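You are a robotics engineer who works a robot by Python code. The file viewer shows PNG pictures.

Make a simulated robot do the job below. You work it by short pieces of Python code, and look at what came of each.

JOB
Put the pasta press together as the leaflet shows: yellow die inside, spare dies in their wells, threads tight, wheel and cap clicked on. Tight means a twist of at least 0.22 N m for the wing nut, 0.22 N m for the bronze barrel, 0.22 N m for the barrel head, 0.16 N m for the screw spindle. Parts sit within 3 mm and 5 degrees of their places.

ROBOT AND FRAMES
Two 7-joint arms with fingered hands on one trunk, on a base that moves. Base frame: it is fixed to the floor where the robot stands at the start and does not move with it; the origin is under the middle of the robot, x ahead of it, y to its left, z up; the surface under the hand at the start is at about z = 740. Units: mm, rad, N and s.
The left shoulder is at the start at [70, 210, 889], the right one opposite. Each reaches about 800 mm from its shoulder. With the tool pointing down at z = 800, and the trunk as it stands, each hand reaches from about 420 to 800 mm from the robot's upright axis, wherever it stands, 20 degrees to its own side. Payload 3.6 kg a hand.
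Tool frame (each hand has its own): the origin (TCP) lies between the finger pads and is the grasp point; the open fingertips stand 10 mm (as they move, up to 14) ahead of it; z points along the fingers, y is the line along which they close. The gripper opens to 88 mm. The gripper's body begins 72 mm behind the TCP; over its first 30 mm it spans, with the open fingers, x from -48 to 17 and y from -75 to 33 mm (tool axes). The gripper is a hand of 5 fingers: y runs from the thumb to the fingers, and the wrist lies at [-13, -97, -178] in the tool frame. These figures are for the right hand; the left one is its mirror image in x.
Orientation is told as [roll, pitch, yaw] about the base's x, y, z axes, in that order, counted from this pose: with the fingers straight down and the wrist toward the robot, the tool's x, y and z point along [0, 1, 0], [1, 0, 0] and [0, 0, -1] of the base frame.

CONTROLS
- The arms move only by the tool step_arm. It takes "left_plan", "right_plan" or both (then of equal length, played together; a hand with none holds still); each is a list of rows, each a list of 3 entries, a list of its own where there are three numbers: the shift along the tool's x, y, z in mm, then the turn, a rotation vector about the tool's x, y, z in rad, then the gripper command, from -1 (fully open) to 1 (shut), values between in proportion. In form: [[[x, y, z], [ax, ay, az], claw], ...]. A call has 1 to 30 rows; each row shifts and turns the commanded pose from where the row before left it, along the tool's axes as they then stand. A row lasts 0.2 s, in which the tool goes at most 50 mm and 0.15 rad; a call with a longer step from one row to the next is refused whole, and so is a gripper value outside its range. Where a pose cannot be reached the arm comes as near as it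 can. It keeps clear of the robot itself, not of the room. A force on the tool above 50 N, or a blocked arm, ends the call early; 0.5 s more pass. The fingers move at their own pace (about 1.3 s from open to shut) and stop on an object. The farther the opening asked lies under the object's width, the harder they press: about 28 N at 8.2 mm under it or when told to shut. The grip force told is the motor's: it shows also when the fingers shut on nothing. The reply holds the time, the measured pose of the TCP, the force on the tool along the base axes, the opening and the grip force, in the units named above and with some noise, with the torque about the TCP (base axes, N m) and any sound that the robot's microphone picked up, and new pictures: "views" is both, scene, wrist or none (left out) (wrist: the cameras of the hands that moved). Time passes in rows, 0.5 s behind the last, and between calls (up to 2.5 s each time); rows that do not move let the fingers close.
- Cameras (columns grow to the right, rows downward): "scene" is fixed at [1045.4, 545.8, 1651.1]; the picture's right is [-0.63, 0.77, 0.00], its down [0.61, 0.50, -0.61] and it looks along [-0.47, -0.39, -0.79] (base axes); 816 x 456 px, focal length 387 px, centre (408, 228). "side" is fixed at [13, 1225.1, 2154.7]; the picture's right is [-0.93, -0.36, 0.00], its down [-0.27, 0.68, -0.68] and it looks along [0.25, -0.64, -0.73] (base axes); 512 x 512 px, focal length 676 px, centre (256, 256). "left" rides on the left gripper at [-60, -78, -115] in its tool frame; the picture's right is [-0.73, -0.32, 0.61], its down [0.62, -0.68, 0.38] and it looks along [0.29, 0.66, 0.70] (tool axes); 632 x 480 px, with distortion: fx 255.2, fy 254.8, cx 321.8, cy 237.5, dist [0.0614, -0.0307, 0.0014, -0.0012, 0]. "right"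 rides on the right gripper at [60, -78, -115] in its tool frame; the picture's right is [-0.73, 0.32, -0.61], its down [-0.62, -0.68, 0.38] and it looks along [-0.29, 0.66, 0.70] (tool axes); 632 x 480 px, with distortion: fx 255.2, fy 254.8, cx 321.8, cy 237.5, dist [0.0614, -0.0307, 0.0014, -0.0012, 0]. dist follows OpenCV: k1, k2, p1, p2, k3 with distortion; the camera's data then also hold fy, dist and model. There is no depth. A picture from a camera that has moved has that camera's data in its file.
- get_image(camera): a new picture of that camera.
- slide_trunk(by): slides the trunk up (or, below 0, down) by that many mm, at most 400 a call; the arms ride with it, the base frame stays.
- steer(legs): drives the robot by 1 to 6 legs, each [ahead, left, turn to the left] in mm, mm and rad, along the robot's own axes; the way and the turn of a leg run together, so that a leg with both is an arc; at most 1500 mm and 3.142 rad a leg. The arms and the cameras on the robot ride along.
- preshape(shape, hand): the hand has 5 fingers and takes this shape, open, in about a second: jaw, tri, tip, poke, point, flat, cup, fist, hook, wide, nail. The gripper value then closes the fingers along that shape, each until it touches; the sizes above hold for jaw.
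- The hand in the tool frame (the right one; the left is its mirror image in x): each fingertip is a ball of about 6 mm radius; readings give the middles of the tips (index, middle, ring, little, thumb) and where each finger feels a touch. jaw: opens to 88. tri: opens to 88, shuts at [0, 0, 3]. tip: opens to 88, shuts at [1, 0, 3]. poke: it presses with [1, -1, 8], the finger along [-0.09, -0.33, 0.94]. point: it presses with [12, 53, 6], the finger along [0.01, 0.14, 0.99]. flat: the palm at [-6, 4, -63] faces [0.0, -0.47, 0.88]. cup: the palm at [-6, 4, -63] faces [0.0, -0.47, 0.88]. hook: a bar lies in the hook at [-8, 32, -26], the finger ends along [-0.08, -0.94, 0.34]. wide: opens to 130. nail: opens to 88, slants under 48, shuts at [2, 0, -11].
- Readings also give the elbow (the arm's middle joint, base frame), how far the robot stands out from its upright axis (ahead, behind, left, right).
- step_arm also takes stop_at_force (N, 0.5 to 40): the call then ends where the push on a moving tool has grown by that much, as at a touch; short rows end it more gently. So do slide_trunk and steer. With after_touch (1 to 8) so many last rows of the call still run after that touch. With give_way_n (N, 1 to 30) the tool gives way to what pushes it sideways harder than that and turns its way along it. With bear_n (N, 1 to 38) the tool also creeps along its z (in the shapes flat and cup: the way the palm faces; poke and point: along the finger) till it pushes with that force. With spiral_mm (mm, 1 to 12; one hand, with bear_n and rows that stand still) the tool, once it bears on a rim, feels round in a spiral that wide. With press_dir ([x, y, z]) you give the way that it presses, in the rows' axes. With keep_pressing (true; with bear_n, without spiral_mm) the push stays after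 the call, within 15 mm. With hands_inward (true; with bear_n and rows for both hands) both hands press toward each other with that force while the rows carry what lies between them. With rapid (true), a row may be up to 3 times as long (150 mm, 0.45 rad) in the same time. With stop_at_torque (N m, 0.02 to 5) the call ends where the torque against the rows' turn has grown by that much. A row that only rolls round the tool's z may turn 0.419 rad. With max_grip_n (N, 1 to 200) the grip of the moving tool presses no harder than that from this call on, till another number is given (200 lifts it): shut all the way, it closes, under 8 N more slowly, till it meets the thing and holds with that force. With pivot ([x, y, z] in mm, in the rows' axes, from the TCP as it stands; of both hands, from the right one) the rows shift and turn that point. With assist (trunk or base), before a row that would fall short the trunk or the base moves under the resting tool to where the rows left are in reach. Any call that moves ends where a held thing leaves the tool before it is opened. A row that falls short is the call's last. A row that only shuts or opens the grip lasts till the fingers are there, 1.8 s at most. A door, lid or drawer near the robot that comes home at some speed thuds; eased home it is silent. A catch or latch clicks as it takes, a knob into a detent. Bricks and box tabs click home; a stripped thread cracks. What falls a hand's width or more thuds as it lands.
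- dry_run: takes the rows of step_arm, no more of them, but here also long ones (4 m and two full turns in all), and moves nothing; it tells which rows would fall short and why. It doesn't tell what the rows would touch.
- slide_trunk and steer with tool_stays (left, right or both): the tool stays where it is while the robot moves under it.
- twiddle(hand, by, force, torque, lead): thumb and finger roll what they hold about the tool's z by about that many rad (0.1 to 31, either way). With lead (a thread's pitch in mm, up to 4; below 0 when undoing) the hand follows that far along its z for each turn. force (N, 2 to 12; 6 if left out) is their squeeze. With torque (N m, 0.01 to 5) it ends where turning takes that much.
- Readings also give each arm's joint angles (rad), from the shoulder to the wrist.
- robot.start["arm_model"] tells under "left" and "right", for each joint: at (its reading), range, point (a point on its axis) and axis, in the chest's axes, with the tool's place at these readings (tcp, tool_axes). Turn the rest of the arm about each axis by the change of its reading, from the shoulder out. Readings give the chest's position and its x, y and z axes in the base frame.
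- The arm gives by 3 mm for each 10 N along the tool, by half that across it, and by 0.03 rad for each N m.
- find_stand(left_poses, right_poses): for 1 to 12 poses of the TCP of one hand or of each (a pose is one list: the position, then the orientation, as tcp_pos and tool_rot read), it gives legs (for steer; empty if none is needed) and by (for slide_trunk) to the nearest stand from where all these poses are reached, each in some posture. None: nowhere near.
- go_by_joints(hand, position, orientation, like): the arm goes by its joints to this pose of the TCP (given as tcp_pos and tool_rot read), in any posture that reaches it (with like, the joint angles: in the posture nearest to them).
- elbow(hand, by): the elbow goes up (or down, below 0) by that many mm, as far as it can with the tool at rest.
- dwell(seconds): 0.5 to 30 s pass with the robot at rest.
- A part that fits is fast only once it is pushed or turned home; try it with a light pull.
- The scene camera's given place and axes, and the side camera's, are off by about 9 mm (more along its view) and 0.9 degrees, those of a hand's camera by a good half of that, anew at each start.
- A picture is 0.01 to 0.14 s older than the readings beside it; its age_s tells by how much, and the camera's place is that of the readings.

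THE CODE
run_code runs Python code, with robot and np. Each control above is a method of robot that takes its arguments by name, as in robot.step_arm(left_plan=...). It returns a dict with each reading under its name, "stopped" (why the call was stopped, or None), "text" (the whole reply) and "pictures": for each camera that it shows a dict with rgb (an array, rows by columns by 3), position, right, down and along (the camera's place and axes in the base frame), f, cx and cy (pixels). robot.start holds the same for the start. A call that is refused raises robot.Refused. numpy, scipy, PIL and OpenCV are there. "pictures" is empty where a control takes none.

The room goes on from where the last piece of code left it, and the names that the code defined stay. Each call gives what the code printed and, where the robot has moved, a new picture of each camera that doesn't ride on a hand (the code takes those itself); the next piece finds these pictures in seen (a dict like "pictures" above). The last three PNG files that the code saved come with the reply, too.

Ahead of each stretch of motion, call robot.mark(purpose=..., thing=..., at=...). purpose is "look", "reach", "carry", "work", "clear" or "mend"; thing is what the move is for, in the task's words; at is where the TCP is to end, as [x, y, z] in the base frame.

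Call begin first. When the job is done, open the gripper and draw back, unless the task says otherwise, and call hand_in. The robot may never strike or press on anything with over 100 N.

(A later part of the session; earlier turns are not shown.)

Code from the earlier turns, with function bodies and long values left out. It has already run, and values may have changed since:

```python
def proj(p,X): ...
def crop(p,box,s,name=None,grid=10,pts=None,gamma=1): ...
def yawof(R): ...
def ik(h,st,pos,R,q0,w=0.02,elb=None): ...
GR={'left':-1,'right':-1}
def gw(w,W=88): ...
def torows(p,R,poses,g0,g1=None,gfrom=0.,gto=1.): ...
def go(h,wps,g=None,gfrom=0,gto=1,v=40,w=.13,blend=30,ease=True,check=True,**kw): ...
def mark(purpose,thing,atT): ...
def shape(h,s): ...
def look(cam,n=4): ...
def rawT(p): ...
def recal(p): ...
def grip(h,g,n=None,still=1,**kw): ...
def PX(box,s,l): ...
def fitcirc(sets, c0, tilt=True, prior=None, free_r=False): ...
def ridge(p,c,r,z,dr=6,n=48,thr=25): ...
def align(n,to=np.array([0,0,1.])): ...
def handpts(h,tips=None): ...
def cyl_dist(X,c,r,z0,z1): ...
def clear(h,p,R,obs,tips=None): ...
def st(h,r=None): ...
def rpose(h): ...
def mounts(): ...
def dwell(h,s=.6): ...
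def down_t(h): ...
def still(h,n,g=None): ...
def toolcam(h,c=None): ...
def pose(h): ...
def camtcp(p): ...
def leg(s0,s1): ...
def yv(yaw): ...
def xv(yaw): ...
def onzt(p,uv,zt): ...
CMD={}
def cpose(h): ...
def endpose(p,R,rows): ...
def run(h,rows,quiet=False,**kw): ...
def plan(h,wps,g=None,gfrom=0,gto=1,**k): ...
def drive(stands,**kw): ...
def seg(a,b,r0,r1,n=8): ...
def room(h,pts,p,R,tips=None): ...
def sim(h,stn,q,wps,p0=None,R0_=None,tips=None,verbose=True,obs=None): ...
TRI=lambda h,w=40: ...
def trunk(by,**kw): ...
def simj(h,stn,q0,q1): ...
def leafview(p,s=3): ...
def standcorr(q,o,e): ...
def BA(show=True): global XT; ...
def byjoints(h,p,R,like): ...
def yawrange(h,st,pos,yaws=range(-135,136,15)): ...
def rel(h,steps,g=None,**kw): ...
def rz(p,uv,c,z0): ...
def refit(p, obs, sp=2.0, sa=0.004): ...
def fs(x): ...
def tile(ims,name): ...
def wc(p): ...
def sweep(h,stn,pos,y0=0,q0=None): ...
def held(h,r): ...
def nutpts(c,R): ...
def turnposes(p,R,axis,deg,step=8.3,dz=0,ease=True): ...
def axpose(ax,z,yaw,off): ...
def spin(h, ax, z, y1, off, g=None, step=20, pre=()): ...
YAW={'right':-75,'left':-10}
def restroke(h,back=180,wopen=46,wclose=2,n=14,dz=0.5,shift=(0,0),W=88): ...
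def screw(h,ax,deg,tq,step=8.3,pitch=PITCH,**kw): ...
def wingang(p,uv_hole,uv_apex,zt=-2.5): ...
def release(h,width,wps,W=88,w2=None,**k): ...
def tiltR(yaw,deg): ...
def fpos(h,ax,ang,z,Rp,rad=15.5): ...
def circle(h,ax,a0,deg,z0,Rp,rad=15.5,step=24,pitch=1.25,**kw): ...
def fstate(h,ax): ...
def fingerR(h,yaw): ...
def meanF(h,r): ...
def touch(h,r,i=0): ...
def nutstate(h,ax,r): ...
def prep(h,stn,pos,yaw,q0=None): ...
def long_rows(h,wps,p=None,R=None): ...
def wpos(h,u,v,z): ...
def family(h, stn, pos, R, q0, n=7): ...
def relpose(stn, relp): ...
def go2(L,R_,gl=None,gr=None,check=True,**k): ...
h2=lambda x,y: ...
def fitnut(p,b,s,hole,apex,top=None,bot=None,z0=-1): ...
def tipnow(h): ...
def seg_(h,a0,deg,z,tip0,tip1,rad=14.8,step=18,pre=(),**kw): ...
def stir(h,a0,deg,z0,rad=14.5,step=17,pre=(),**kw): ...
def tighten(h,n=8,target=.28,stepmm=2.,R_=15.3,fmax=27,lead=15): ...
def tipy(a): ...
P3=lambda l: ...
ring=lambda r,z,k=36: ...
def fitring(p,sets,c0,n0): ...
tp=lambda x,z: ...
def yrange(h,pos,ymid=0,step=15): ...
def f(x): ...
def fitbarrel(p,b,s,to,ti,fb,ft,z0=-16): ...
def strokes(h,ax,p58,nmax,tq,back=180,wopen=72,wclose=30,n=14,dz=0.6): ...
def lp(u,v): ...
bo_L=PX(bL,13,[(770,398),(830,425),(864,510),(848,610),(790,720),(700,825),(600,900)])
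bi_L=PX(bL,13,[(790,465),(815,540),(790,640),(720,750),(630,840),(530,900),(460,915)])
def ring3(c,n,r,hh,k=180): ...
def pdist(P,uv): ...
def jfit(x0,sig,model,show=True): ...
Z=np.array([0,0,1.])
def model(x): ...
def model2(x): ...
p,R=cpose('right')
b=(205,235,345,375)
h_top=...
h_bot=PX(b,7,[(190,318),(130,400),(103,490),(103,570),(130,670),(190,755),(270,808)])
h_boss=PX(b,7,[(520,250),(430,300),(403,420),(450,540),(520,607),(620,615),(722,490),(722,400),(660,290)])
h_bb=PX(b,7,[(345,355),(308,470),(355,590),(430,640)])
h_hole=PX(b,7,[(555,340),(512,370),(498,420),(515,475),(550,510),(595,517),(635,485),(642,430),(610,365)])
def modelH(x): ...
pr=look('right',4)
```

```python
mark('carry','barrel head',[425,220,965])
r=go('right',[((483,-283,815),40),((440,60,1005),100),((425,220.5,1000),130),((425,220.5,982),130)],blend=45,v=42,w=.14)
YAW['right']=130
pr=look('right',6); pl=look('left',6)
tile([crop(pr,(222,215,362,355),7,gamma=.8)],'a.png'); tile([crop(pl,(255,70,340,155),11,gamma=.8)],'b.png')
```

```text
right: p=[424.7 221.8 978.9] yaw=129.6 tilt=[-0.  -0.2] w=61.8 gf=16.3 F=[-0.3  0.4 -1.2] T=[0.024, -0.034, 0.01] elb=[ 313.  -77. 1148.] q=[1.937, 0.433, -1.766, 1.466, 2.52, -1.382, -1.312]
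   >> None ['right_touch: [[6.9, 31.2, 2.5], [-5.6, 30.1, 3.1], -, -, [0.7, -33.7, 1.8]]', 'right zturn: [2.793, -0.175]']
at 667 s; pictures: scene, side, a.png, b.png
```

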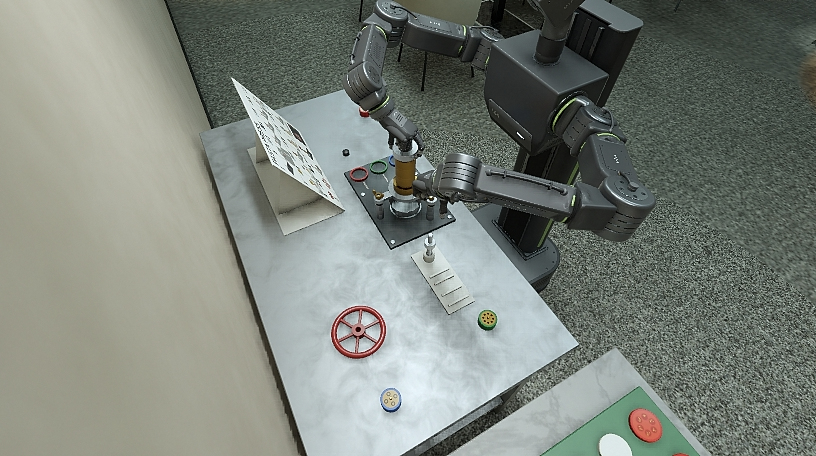

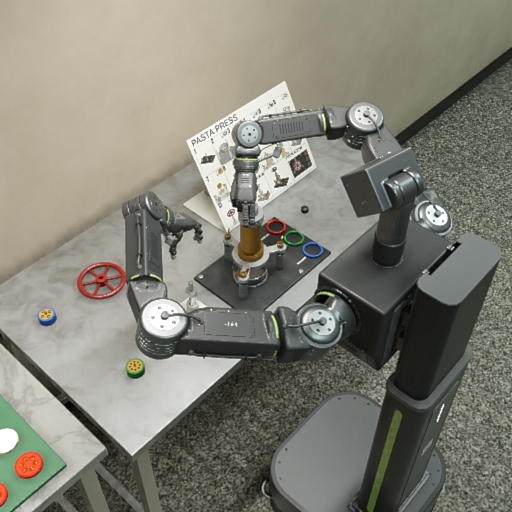

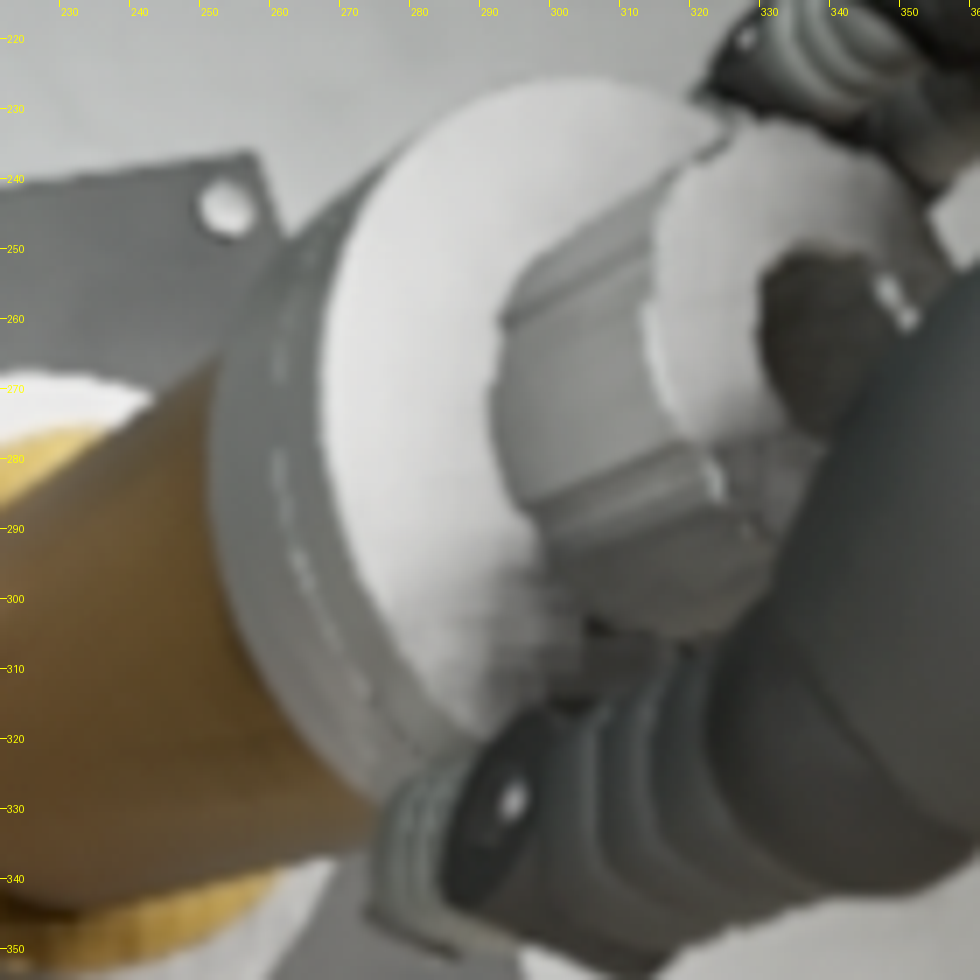

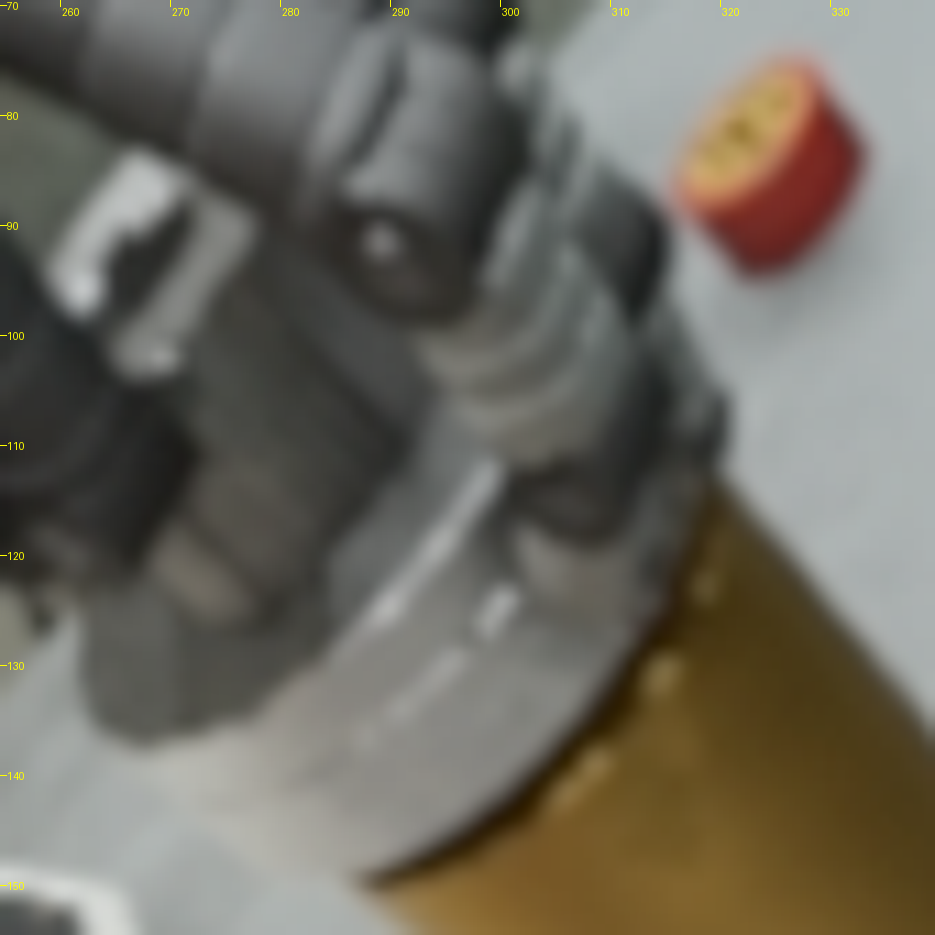

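```python
crop(pr,(175,250,295,380),8,'a.png',gamma=.8)
```

```text
at 667 s; pictures: a.png
```

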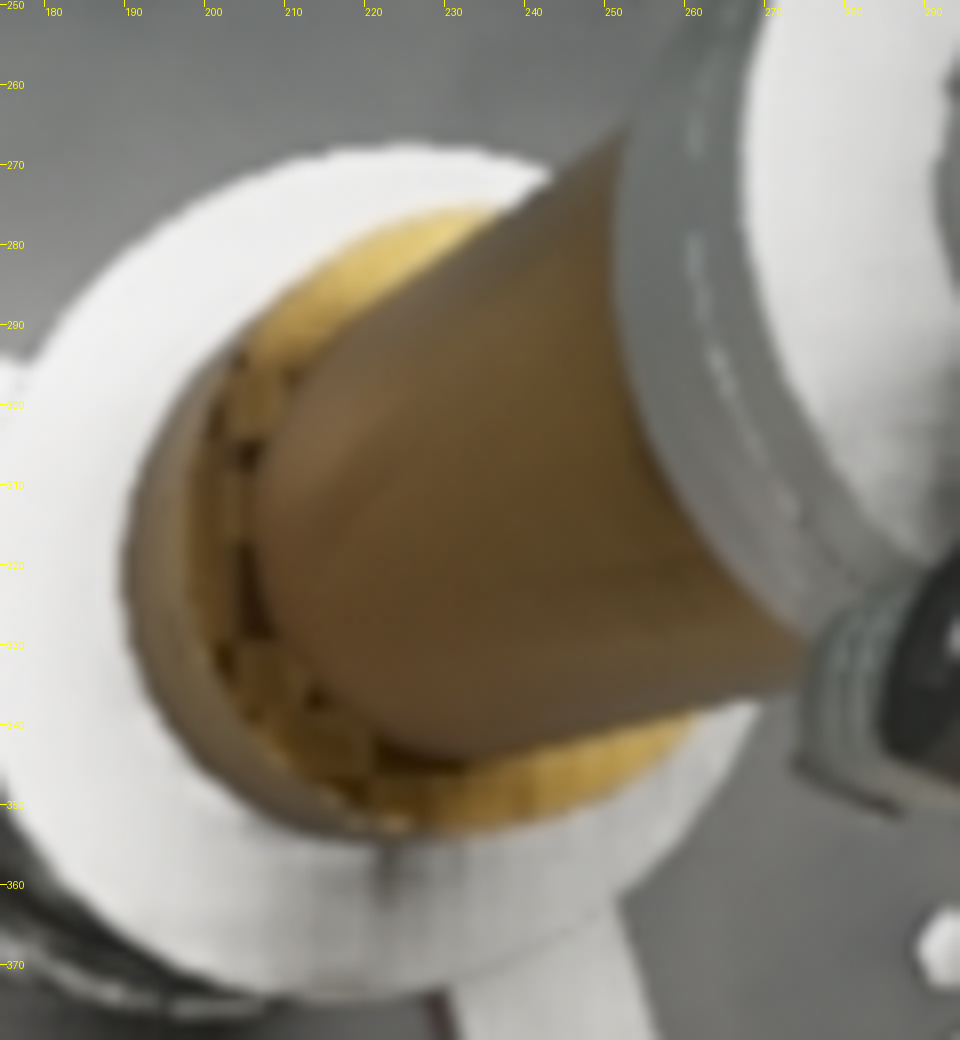

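```python
def silh(p,c,r,h0,h1,n=Z):
    n=n/np.linalg.norm(n); d=p['position']-c; d=d-n*(d@n); D=np.linalg.norm(d); e=d/D; f=np.cross(n,e); al=np.arccos(r/D)
    hs=np.linspace(h0,h1,30)[:,None]
    A=c+r*(np.cos(al)*e+np.sin(al)*f)+n*hs; B=c+r*(np.cos(al)*e-np.sin(al)*f)+n*hs[::-1]
    return np.r_[A,B]
b1=(222,215,362,355); b2=(175,250,295,380); b3=(255,70,340,155)
H_top=PX(b1,7,[(660,90),(570,76),(480,98),(400,160),(345,255),(321,370),(330,490),(370,605),(430,700)])
H_bot=np.r_[PX(b1,7,[(213,390),(208,470),(225,590),(265,685),(330,770),(375,803)])]
B_sil=PX(b2,8,[(380,300),(440,256),(500,214),(560,170),(610,133),(520,757),(600,738),(680,715),(750,698)])
B_foot=PX(b2,8,[(200,378),(145,460),(120,560),(135,670),(185,760),(270,825),(370,845)])
B_disc=PX(b2,8,[(500,155),(400,143),(280,165),(160,220),(60,320),(20,810),(100,900),(220,975),(350,1000),(500,970),(620,893),(720,785)])
HL_bot=PX(b3,11,[(700,510),(665,600),(615,675),(550,750),(470,825),(400,866)])
HL_top=PX(b3,11,[(85,690),(110,732),(160,745),(240,725),(320,660),(400,600),(500,475)])
def modelA(x):
    cb=np.array([x['ba'],x['bl'],x['bz']]); ch=cb+[x['da'],x['dl'],x['gap']]; n=np.array([np.radians(x['ta']),np.radians(x['tl']),1]); o=np.array([x['oa'],x['ol'],x['oz']])
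    return [(pr,H_bot,ring3(ch,n,x['R'],0)),(pr,H_top,ring3(ch,n,x['R'],x['h1'])),(pr,B_sil,silh(pr,cb,x['ro'],-110,0)),(pr,B_foot,ring3(cb,Z,34.8,-118.4)),(pr,B_disc,ring3(cb,Z,x['rd'],-119.6)),
            (pl,HL_bot,ring3(ch+o,n,x['R'],0)),(pl,HL_top,ring3(ch+o,n,x['R'],x['h1'])),(pl,bo_L,ring3(cb+o,Z,28.2,0)),(pl,bi_L,ring3(cb+o,Z,23.9,0))]
x=jfit(dict(ba=425,bl=221,bz=959,da=0,dl=0,gap=6,ta=0,tl=0,oa=0,ol=-3,oz=-2,R=33.3,h1=19.5,ro=28.2,rd=50.5),dict(ta=1.5,tl=1.5,oa=3,ol=3,oz=3,R=.3,h1=.7,ro=.3,rd=.7,bz=2),modelA)
def overlay(p,model,x,box,s,gamma=.8):
    return crop(p,box,s,pts=np.concatenate([proj(q,P[::3]) for q,uv,P in model(x) if q is p]),gamma=gamma)
tile([overlay(pr,modelA,x,(175,215,335,380),5),overlay(pl,modelA,x,b3,9)],'a.png')
```

```text
ba=421.61±0.09  bl=221.87±0.35  bz=958.21±1.13  da=0.38±0.29  dl=-0.22±0.37  gap=7.11±0.40  ta=-0.05±0.52  tl=-0.89±0.40  oa=3.32±0.27  ol=-9.78±2.21  oz=-4.69±1.26  R=32.75±0.24  h1=20.43±0.27  ro=27.56±0.13  rd=49.76±0.21 | rms px 0.4
at 667 s; pictures: a.png
```

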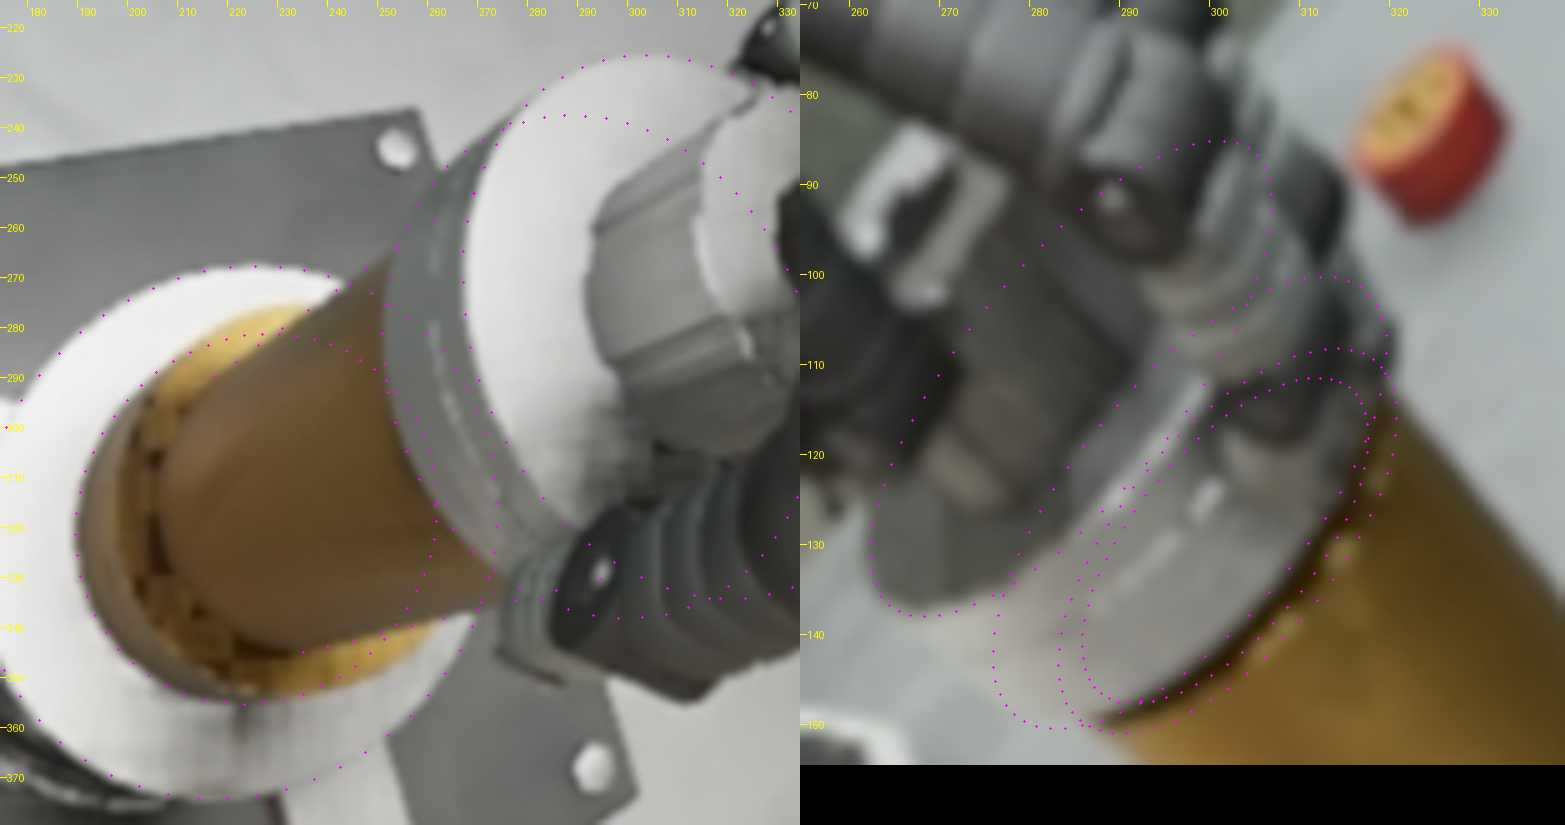

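```python
p,R=pose('right'); CMD.pop('right',None)
bot=p+[0,0,-14]; A=align(np.array([0,np.radians(-.6),1]))
p1=bot+A@(p-bot)+[-.3,.2,0]; R1=A@R
poses=[(p1+[0,0,-d],R1) for d in (1,3,5,7,9,11,13,15,17,19,21,23)]
r=run('right',torows(p,R,poses,GR['right']),stop_at_force=3)
pr=look('right'); pl=look('left')
tile([crop(pr,(222,215,362,355),5,gamma=.8),crop(pl,(255,80,340,165),8,gamma=.8)],'a.png')
```

```text
right: p=[425.4 223.  969.6] yaw=130.1 tilt=[ 0.  -0.8] w=61.9 gf=16.0 F=[-1.8  0.6 -0.7] T=[0.099, 0.05, 0.02] elb=[ 316.  -77. 1143.] q=[1.916, 0.426, -1.765, 1.464, 2.499, -1.381, -1.318]
   >> stopped in row 8 (right hand): the force on the tool changed by as much as was asked; the commanded pose now lies on the row's line, as far along as the tool got ['right_touch: [[6.9, 32.2, 2.5], [-6.2, 30.2, 2.3], -, -, [1.5, -32.6, 2.6]]', 'right zturn: [2.793, -0.175]', "stopped in row 8 (right hand): the force on the tool changed by as much as was asked; the commanded pose now lies on the row's line, as far along as the tool got"]
at 669 s; pictures: scene, side, a.png
```

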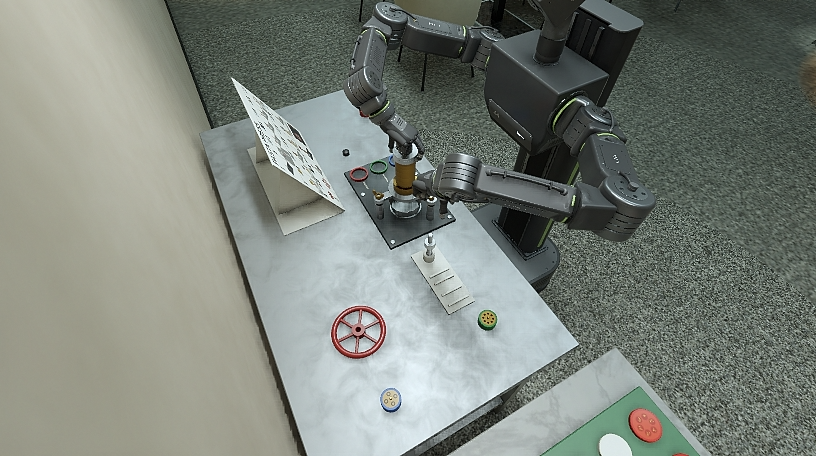

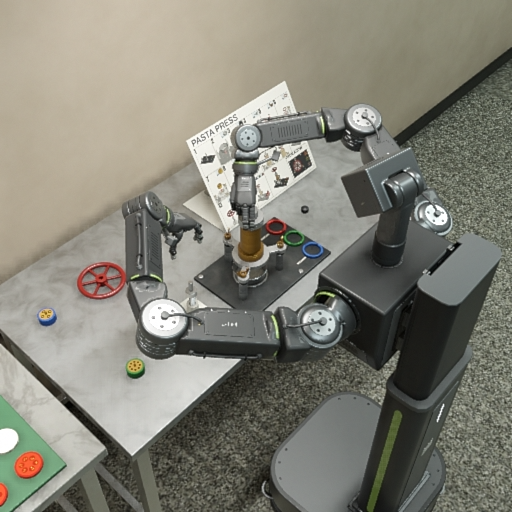

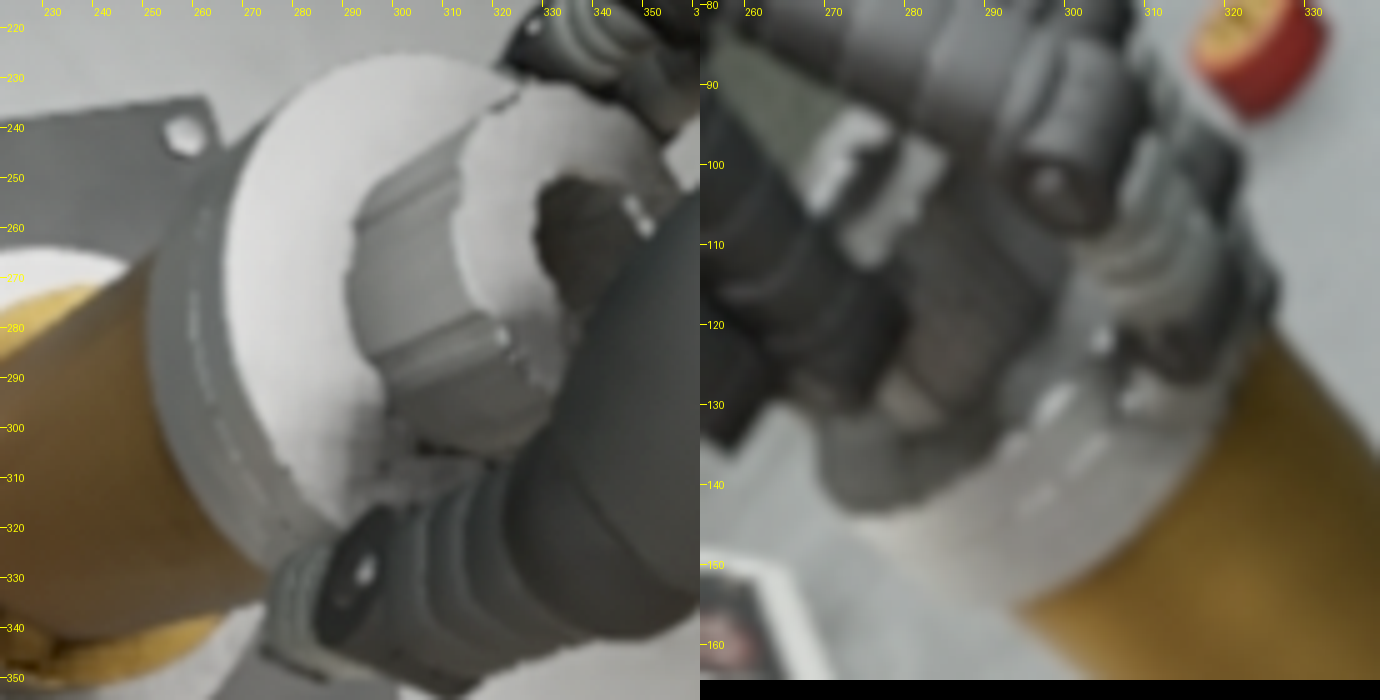

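```python
p,R=cpose('right')
rows=torows(p,R,[(p+[-.8,.4,0],R)],GR['right'])+still('right',4)
r=run('right',rows,bear_n=3,give_way_n=1)
pr=look('right'); pl=look('left')
tile([crop(pr,(222,215,362,355),5,gamma=.8),crop(pl,(255,80,340,165),8,gamma=.8)],'a.png')
```

```text
right: p=[425.6 221.8 969.4] yaw=130.1 tilt=[ 0.1 -0.9] w=61.9 gf=15.9 F=[ 1.3 -0.6  1.2] T=[0.061, 0.035, -0.04] elb=[ 318.  -77. 1146.] q=[1.916, 0.428, -1.765, 1.468, 2.498, -1.381, -1.316]
   >> None ['right_mean force: [1.13, -0.07, 1.6]', 'right_touch: [[6.2, 32.0, 2.4], [-7.0, 31.1, 2.9], -, -, [1.0, -32.7, 2.0]]', 'right zturn: [2.793, -0.175]']
at 671 s; pictures: scene, side, a.png
```

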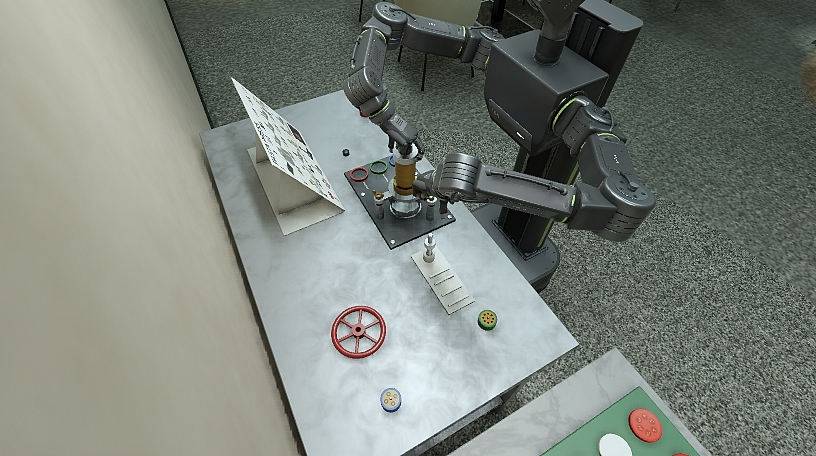

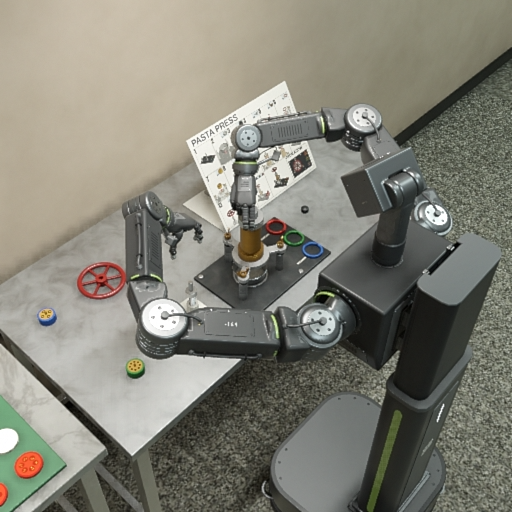

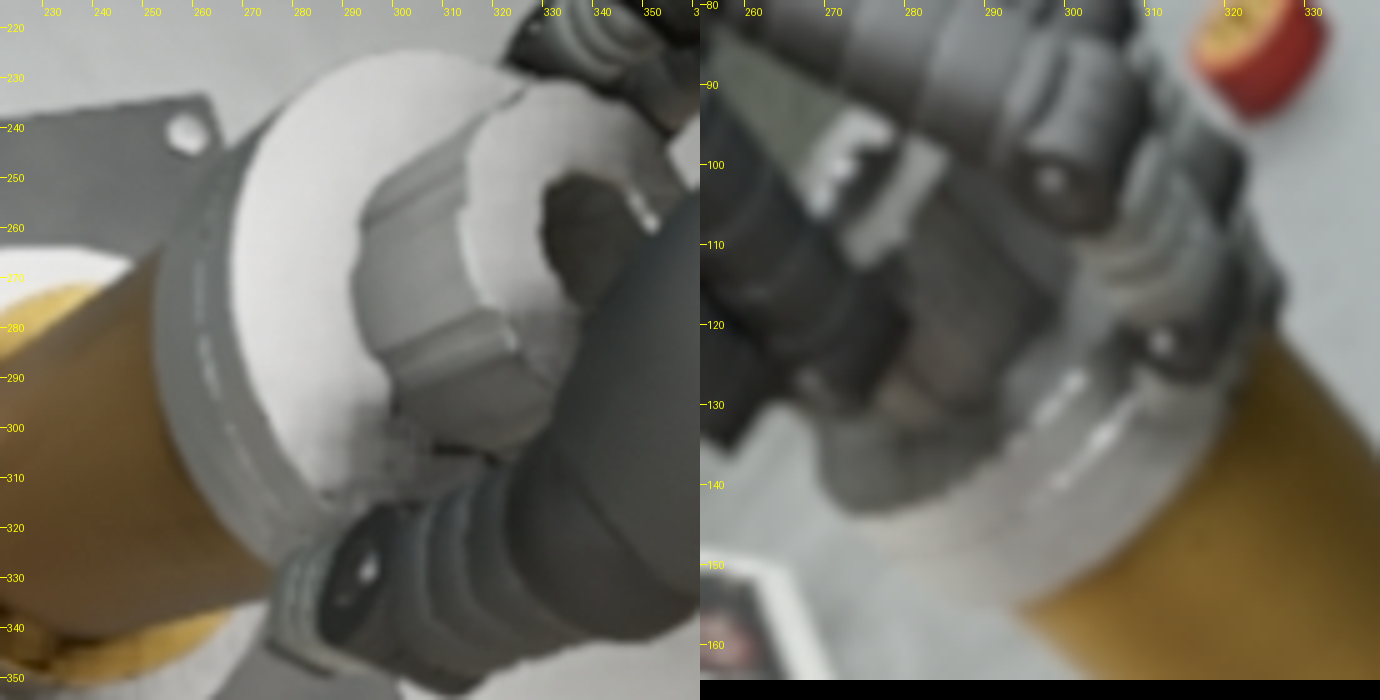

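```python
pr=look('right',6); pl=look('left',6)
crop(pr,(175,212,335,380),6,'a.png',gamma=.8); crop(pl,(262,95,337,170),13,'b.png',gamma=.7)
```

```text
at 671 s; pictures: a.png, b.png
```

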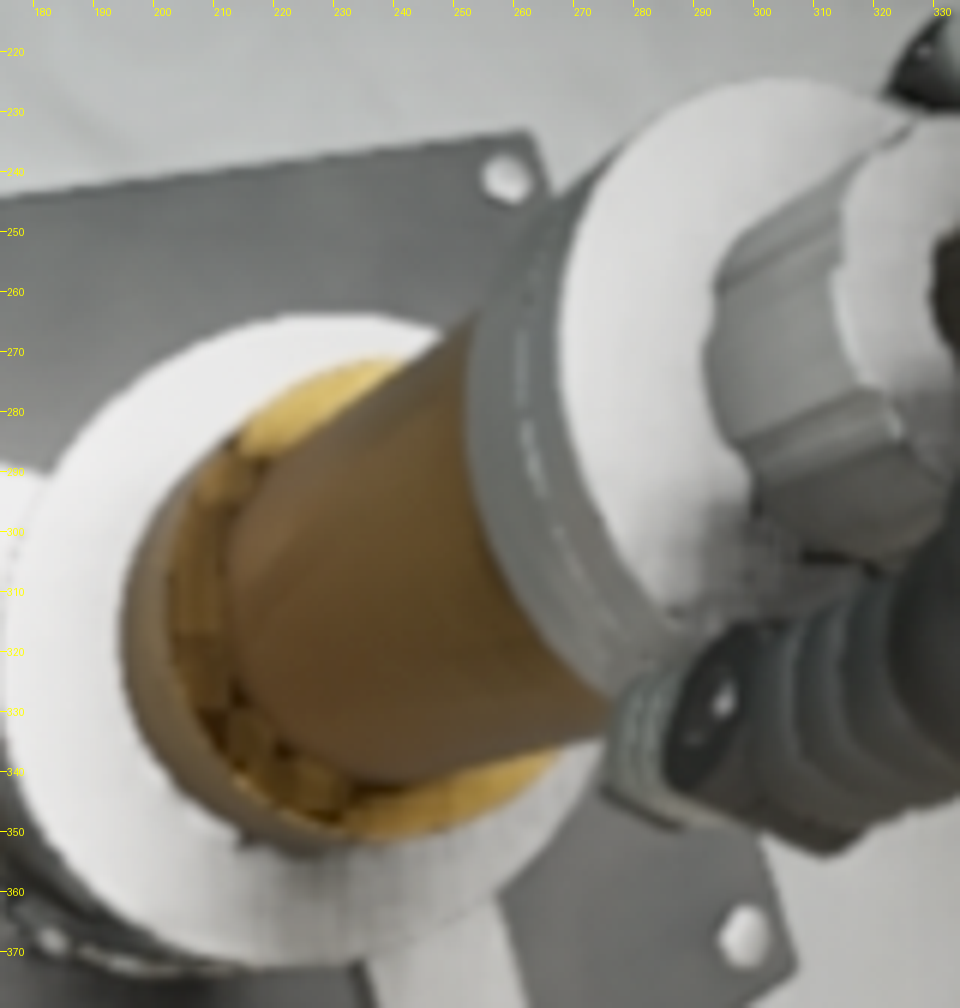

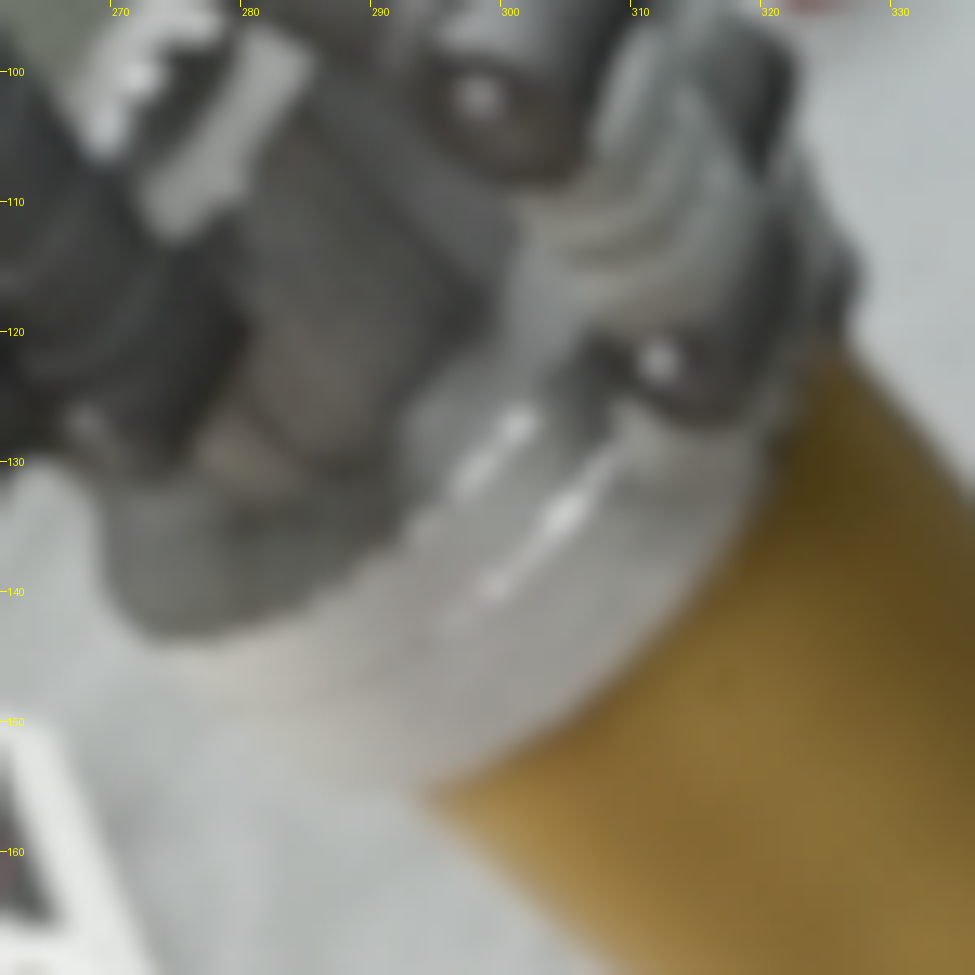

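```python
b1=(175,212,335,380); b3=(262,95,337,170)
H_top=PX(b1,6,[(860,90),(770,76),(690,97),(620,152),(575,235),(558,340),(567,440),(600,535),(650,610)])
H_bot=PX(b1,6,[(468,360),(465,430),(482,530),(520,610),(570,670),(600,692)])
B_sil=PX(b1,6,[(290,442),(350,403),(410,360),(465,322),(450,772),(500,760),(560,746),(595,738)])
B_foot=PX(b1,6,[(185,475),(140,545),(120,630),(132,720),(175,795),(240,843),(310,855)])
B_disc=PX(b1,6,[(420,323),(330,312),(230,332),(130,385),(60,462),(25,830),(90,908),(190,960),(300,968),(420,945),(500,890),(575,800)])
HL_bot=PX(b3,13,[(800,400),(765,500),(710,590),(630,680),(540,750),(450,790)])
HL_top=PX(b3,13,[(100,570),(125,625),(190,648),(270,628),(370,570),(450,505),(525,425)])
x=jfit(dict(ba=422,bl=221,bz=959,da=0,dl=0,gap=-2,ta=0,tl=0,oa=3,ol=-6,oz=-3,R=33,h1=20,ro=28,rd=50),dict(ta=2.5,tl=2.5,oa=3,ol=3,oz=3,R=.3,h1=.7,ro=.3,rd=.7,bz=2),modelA)
```

```text
ba=422.12±0.10  bl=221.55±0.36  bz=957.35±1.10  da=-0.44±0.30  dl=1.81±0.38  gap=-2.71±0.39  ta=0.44±0.56  tl=-1.17±0.40  oa=3.00±0.25  ol=-9.03±1.86  oz=-3.47±1.24  R=33.11±0.20  h1=20.65±0.26  ro=27.44±0.15  rd=50.57±0.23 | rms px 0.47
at 671 s; pictures: none, as the robot has not moved
```

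```python
p,R=cpose('right'); mark('work','barrel head',[p[0],p[1],962])
r=screw('right',p[:2]+[0,-.3],70,.15,pitch=0,bear_n=3)
pl=look('left'); pr=look('right')
tile([crop(pr,(222,215,362,355),5,gamma=.8),crop(pl,(255,80,340,165),8,gamma=.8)],'a.png')
```

```text
right: p=[425.9 219.8 968.3] yaw=59.9 tilt=[-0.9 -0. ] w=61.0 gf=15.7 F=[ 1.1 -4.3  1.5] T=[0.022, -0.002, 0.03] elb=[ 250. -116. 1226.] q=[2.328, 0.557, -2.15, 1.984, 2.023, -0.611, 0.175]
   >> None ['right_touch: [[5.3, 31.3, 3.4], [-6.6, 30.1, 3.3], -, -, [0.8, -33.8, 2.3]]', 'right zturn: [1.92, -1.396]']
   tips [[7.4, 34.1, 3.0], [-7.3, 33.7, 2.5], [-21.7, -4.2, -55.7], [-30.8, -4.9, -59.3], [-0.9, -36.9, 3.4]] turned 70.2 yaw 59.8
at 673 s; pictures: scene, side, a.png
```

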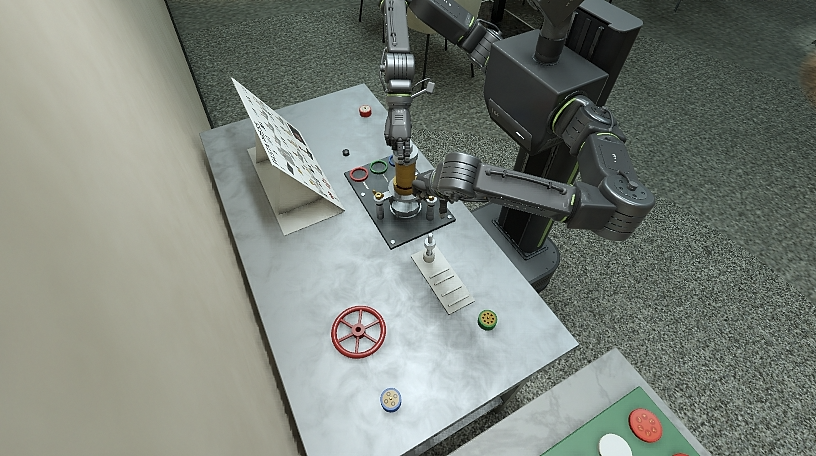

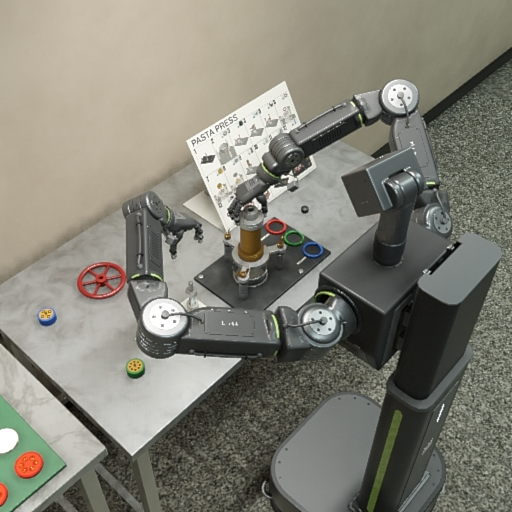

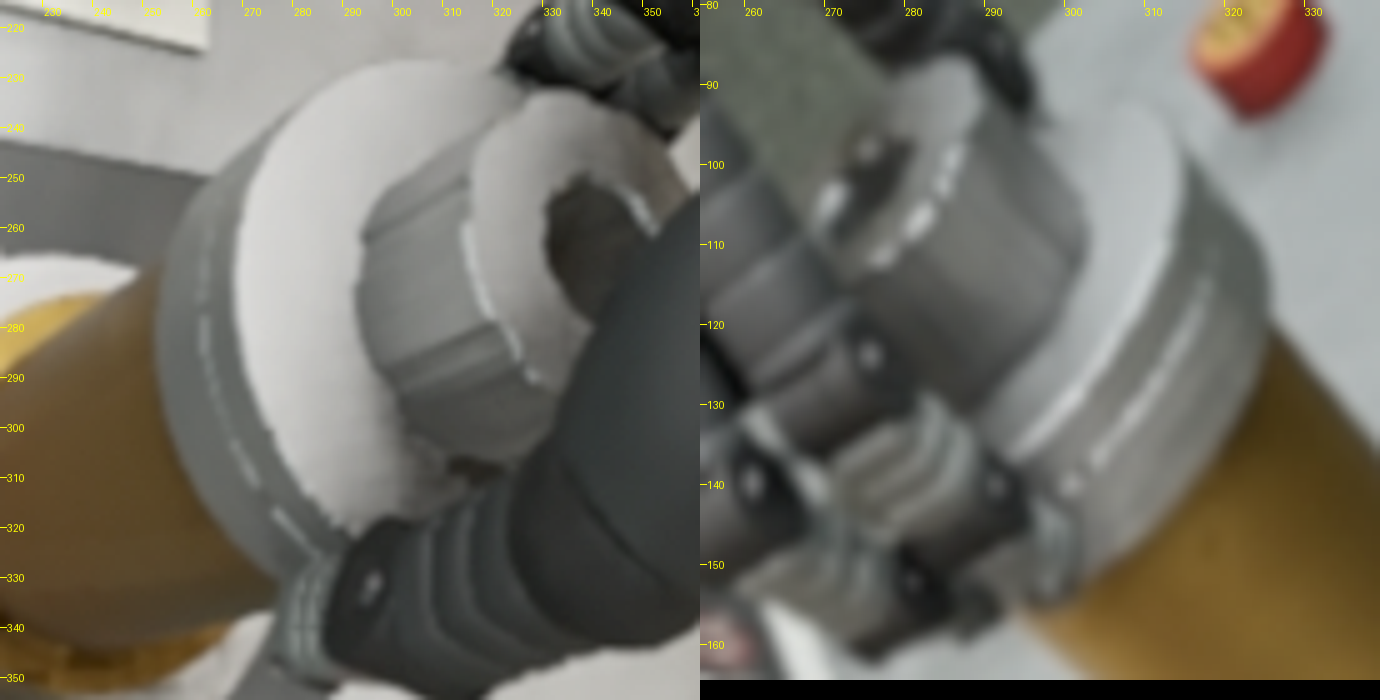

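```python
def screw2(h,ax,deg,tq,shift=(0,0),step=8.3,**kw):
    p,R=cpose(h); ps_=turnposes(p,R,ax,-deg,step); n=len(ps_)
    ps_=[(q+np.r_[shift,0]*min(1,(i+1)/min(n,4)),Rq) for i,(q,Rq) in enumerate(ps_)]
    rows=torows(p,R,ps_,GR[h]); t=robot.dry_run(**{h+'_plan':rows[:30]})['text']
    if not t.startswith('every row'): print('DRY:',t[:400]); return None
    y0=yawof(R); r=run(h,rows,stop_at_torque=tq,**kw)
    dy=(y0-yawof(pose(h)[1])+20)%360-20; YAW[h]-=dy; print('   turned',round(dy,1),'yaw',round(YAW[h],1)); return r
p,R=cpose('right')
r=screw2('right',p[:2],100,.15,shift=(.3,-1.2),bear_n=3)
pl=look('left'); pr=look('right')
tile([crop(pr,(222,215,362,355),5,gamma=.8),crop(pl,(255,80,340,165),8,gamma=.8)],'a.png')
```

```text
right: p=[423.5 218.1 967.3] yaw=-39.8 tilt=[0.5 0.6] w=61.0 gf=16.4 F=[-7.5 -5.5  1.4] T=[-0.02, 0.024, 0.11] elb=[ 188.   84. 1313.] q=[2.707, -0.136, -2.403, 1.89, 2.107, -1.026, 2.084]
   >> None ['right_touch: [[6.4, 30.0, 3.0], [-7.9, 30.2, 2.7], -, -, [-0.4, -33.6, 1.7]]', 'right zturn: [0.524, -3.142]']
   turned 99.7 yaw -39.9
at 676 s; pictures: scene, side, a.png
```

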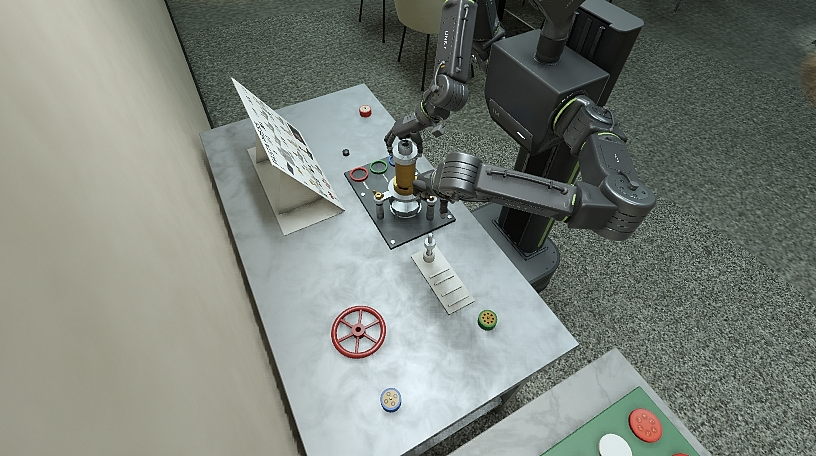

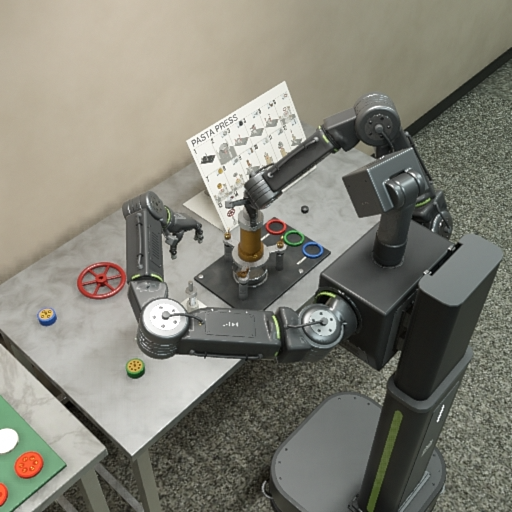

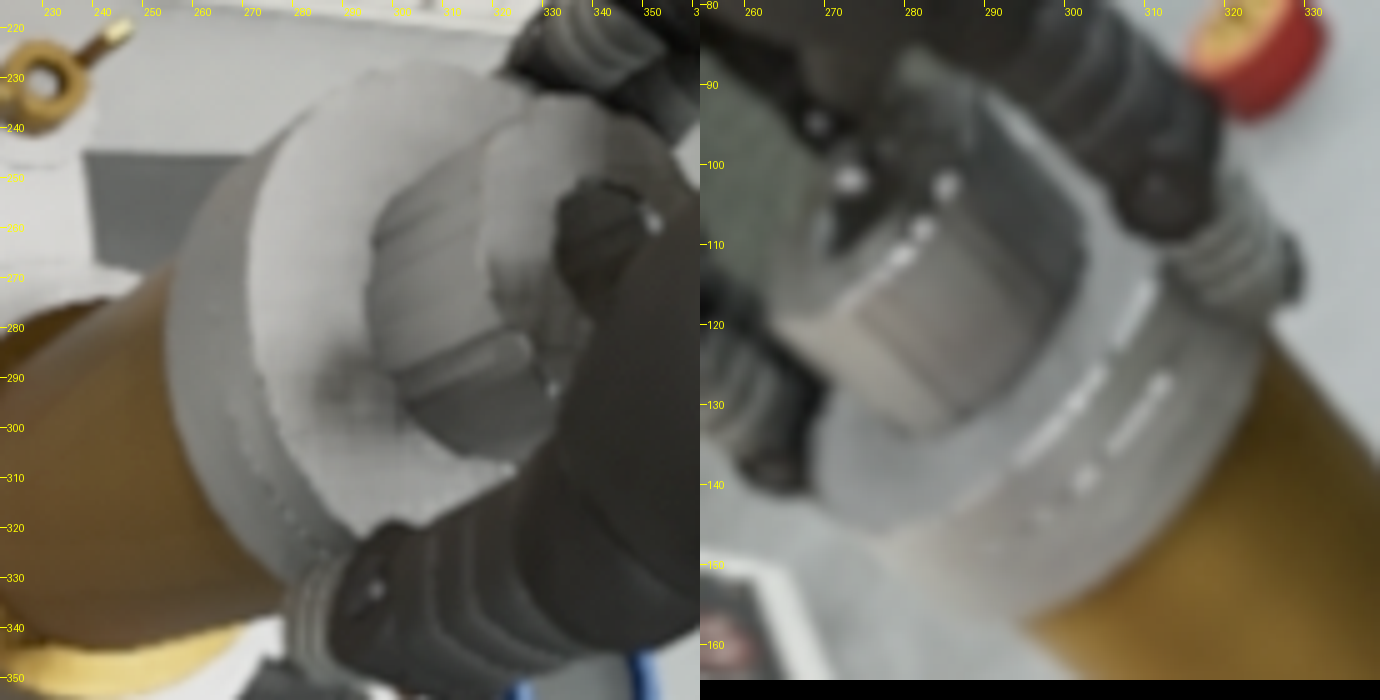

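```python
axH=np.array([422.8,219.5])
r=strokes('right',axH,[425.5,222.3],2,.2,back=170,wopen=84,wclose=44,n=14,dz=.8)
pl=look('left')
crop(pl,(255,80,340,165),8,'a.png',gamma=.8)
```

```text
right: p=[428.3 223.7 967.8] yaw=129.9 tilt=[0.2 0.5] w=56.6 gf=13.9 F=[ 2.5 -3.2  0.3] T=[-0.015, -0.017, -0.02] elb=[ 323.  -77. 1124.] q=[1.836, 0.442, -1.655, 1.466, 2.417, -1.407, -1.274]
   >> None ['right_mean force: [1.52, -3.68, -0.06]', 'right_touch: [[6.7, 33.2, 2.9], [-5.9, 30.0, 3.2], -, -, [0.1, -31.6, 1.1]]', 'right zturn: [3.491, -0.175]']
right: p=[418.3 215.9 964.5] yaw=-39.8 tilt=[-0.7 -0.6] w=55.6 gf=13.9 F=[-6.2 -4.3  4.5] T=[-0.035, 0.008, 0.06] elb=[ 255.   18. 1271.] q=[2.41, 0.103, -2.107, 1.89, 1.791, -1.415, 2.224]
   >> None ['right_touch: [[6.4, 33.0, 3.3], [-6.7, 30.6, 3.3], -, -, [-0.6, -31.0, 1.6]]', 'right zturn: [0.524, -3.142]']
   tips [[6.0, 36.9, 2.9], [-8.4, 33.7, 2.9], [-21.3, -4.7, -54.9], [-30.9, -4.7, -59.1], [-0.6, -34.5, 2.6]] turned 169.8 yaw -39.7
right: p=[428.9 223.6 964.1] yaw=130.0 tilt=[-0.5 -0.8] w=58.9 gf=14.6 F=[ 2.6 -0.4  0.5] T=[-0.002, -0.022, -0.01] elb=[ 318.  -73. 1134.] q=[1.866, 0.422, -1.709, 1.447, 2.454, -1.407, -1.292]
   >> None ['right_mean force: [2.31, -1.41, 0.07]', 'right_touch: [[7.8, 32.7, 3.7], [-6.2, 29.6, 3.5], -, -, [1.3, -31.0, 2.6]]', 'right zturn: [2.967, -0.175]']
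right: p=[419.5 214.5 963.4] yaw=-39.6 tilt=[0.3 0.7] w=58.3 gf=13.8 F=[-6.2 -3.5  1.7] T=[-0.044, 0.058, 0.11] elb=[ 231.   30. 1294.] q=[2.519, 0.051, -2.213, 1.92, 1.861, -1.265, 2.22]
   >> None ['right_touch: [[5.8, 33.4, 2.3], [-6.7, 29.8, 2.1], -, -, [0.1, -31.9, 2.0]]', 'right zturn: [0.698, -3.142]']
   tips [[5.7, 36.0, 3.0], [-8.3, 32.9, 3.0], [-21.0, -3.6, -55.3], [-31.2, -4.5, -59.5], [-1.2, -35.5, 2.1]] turned 169.7 yaw -39.5
at 702 s; pictures: scene, side, a.png
```

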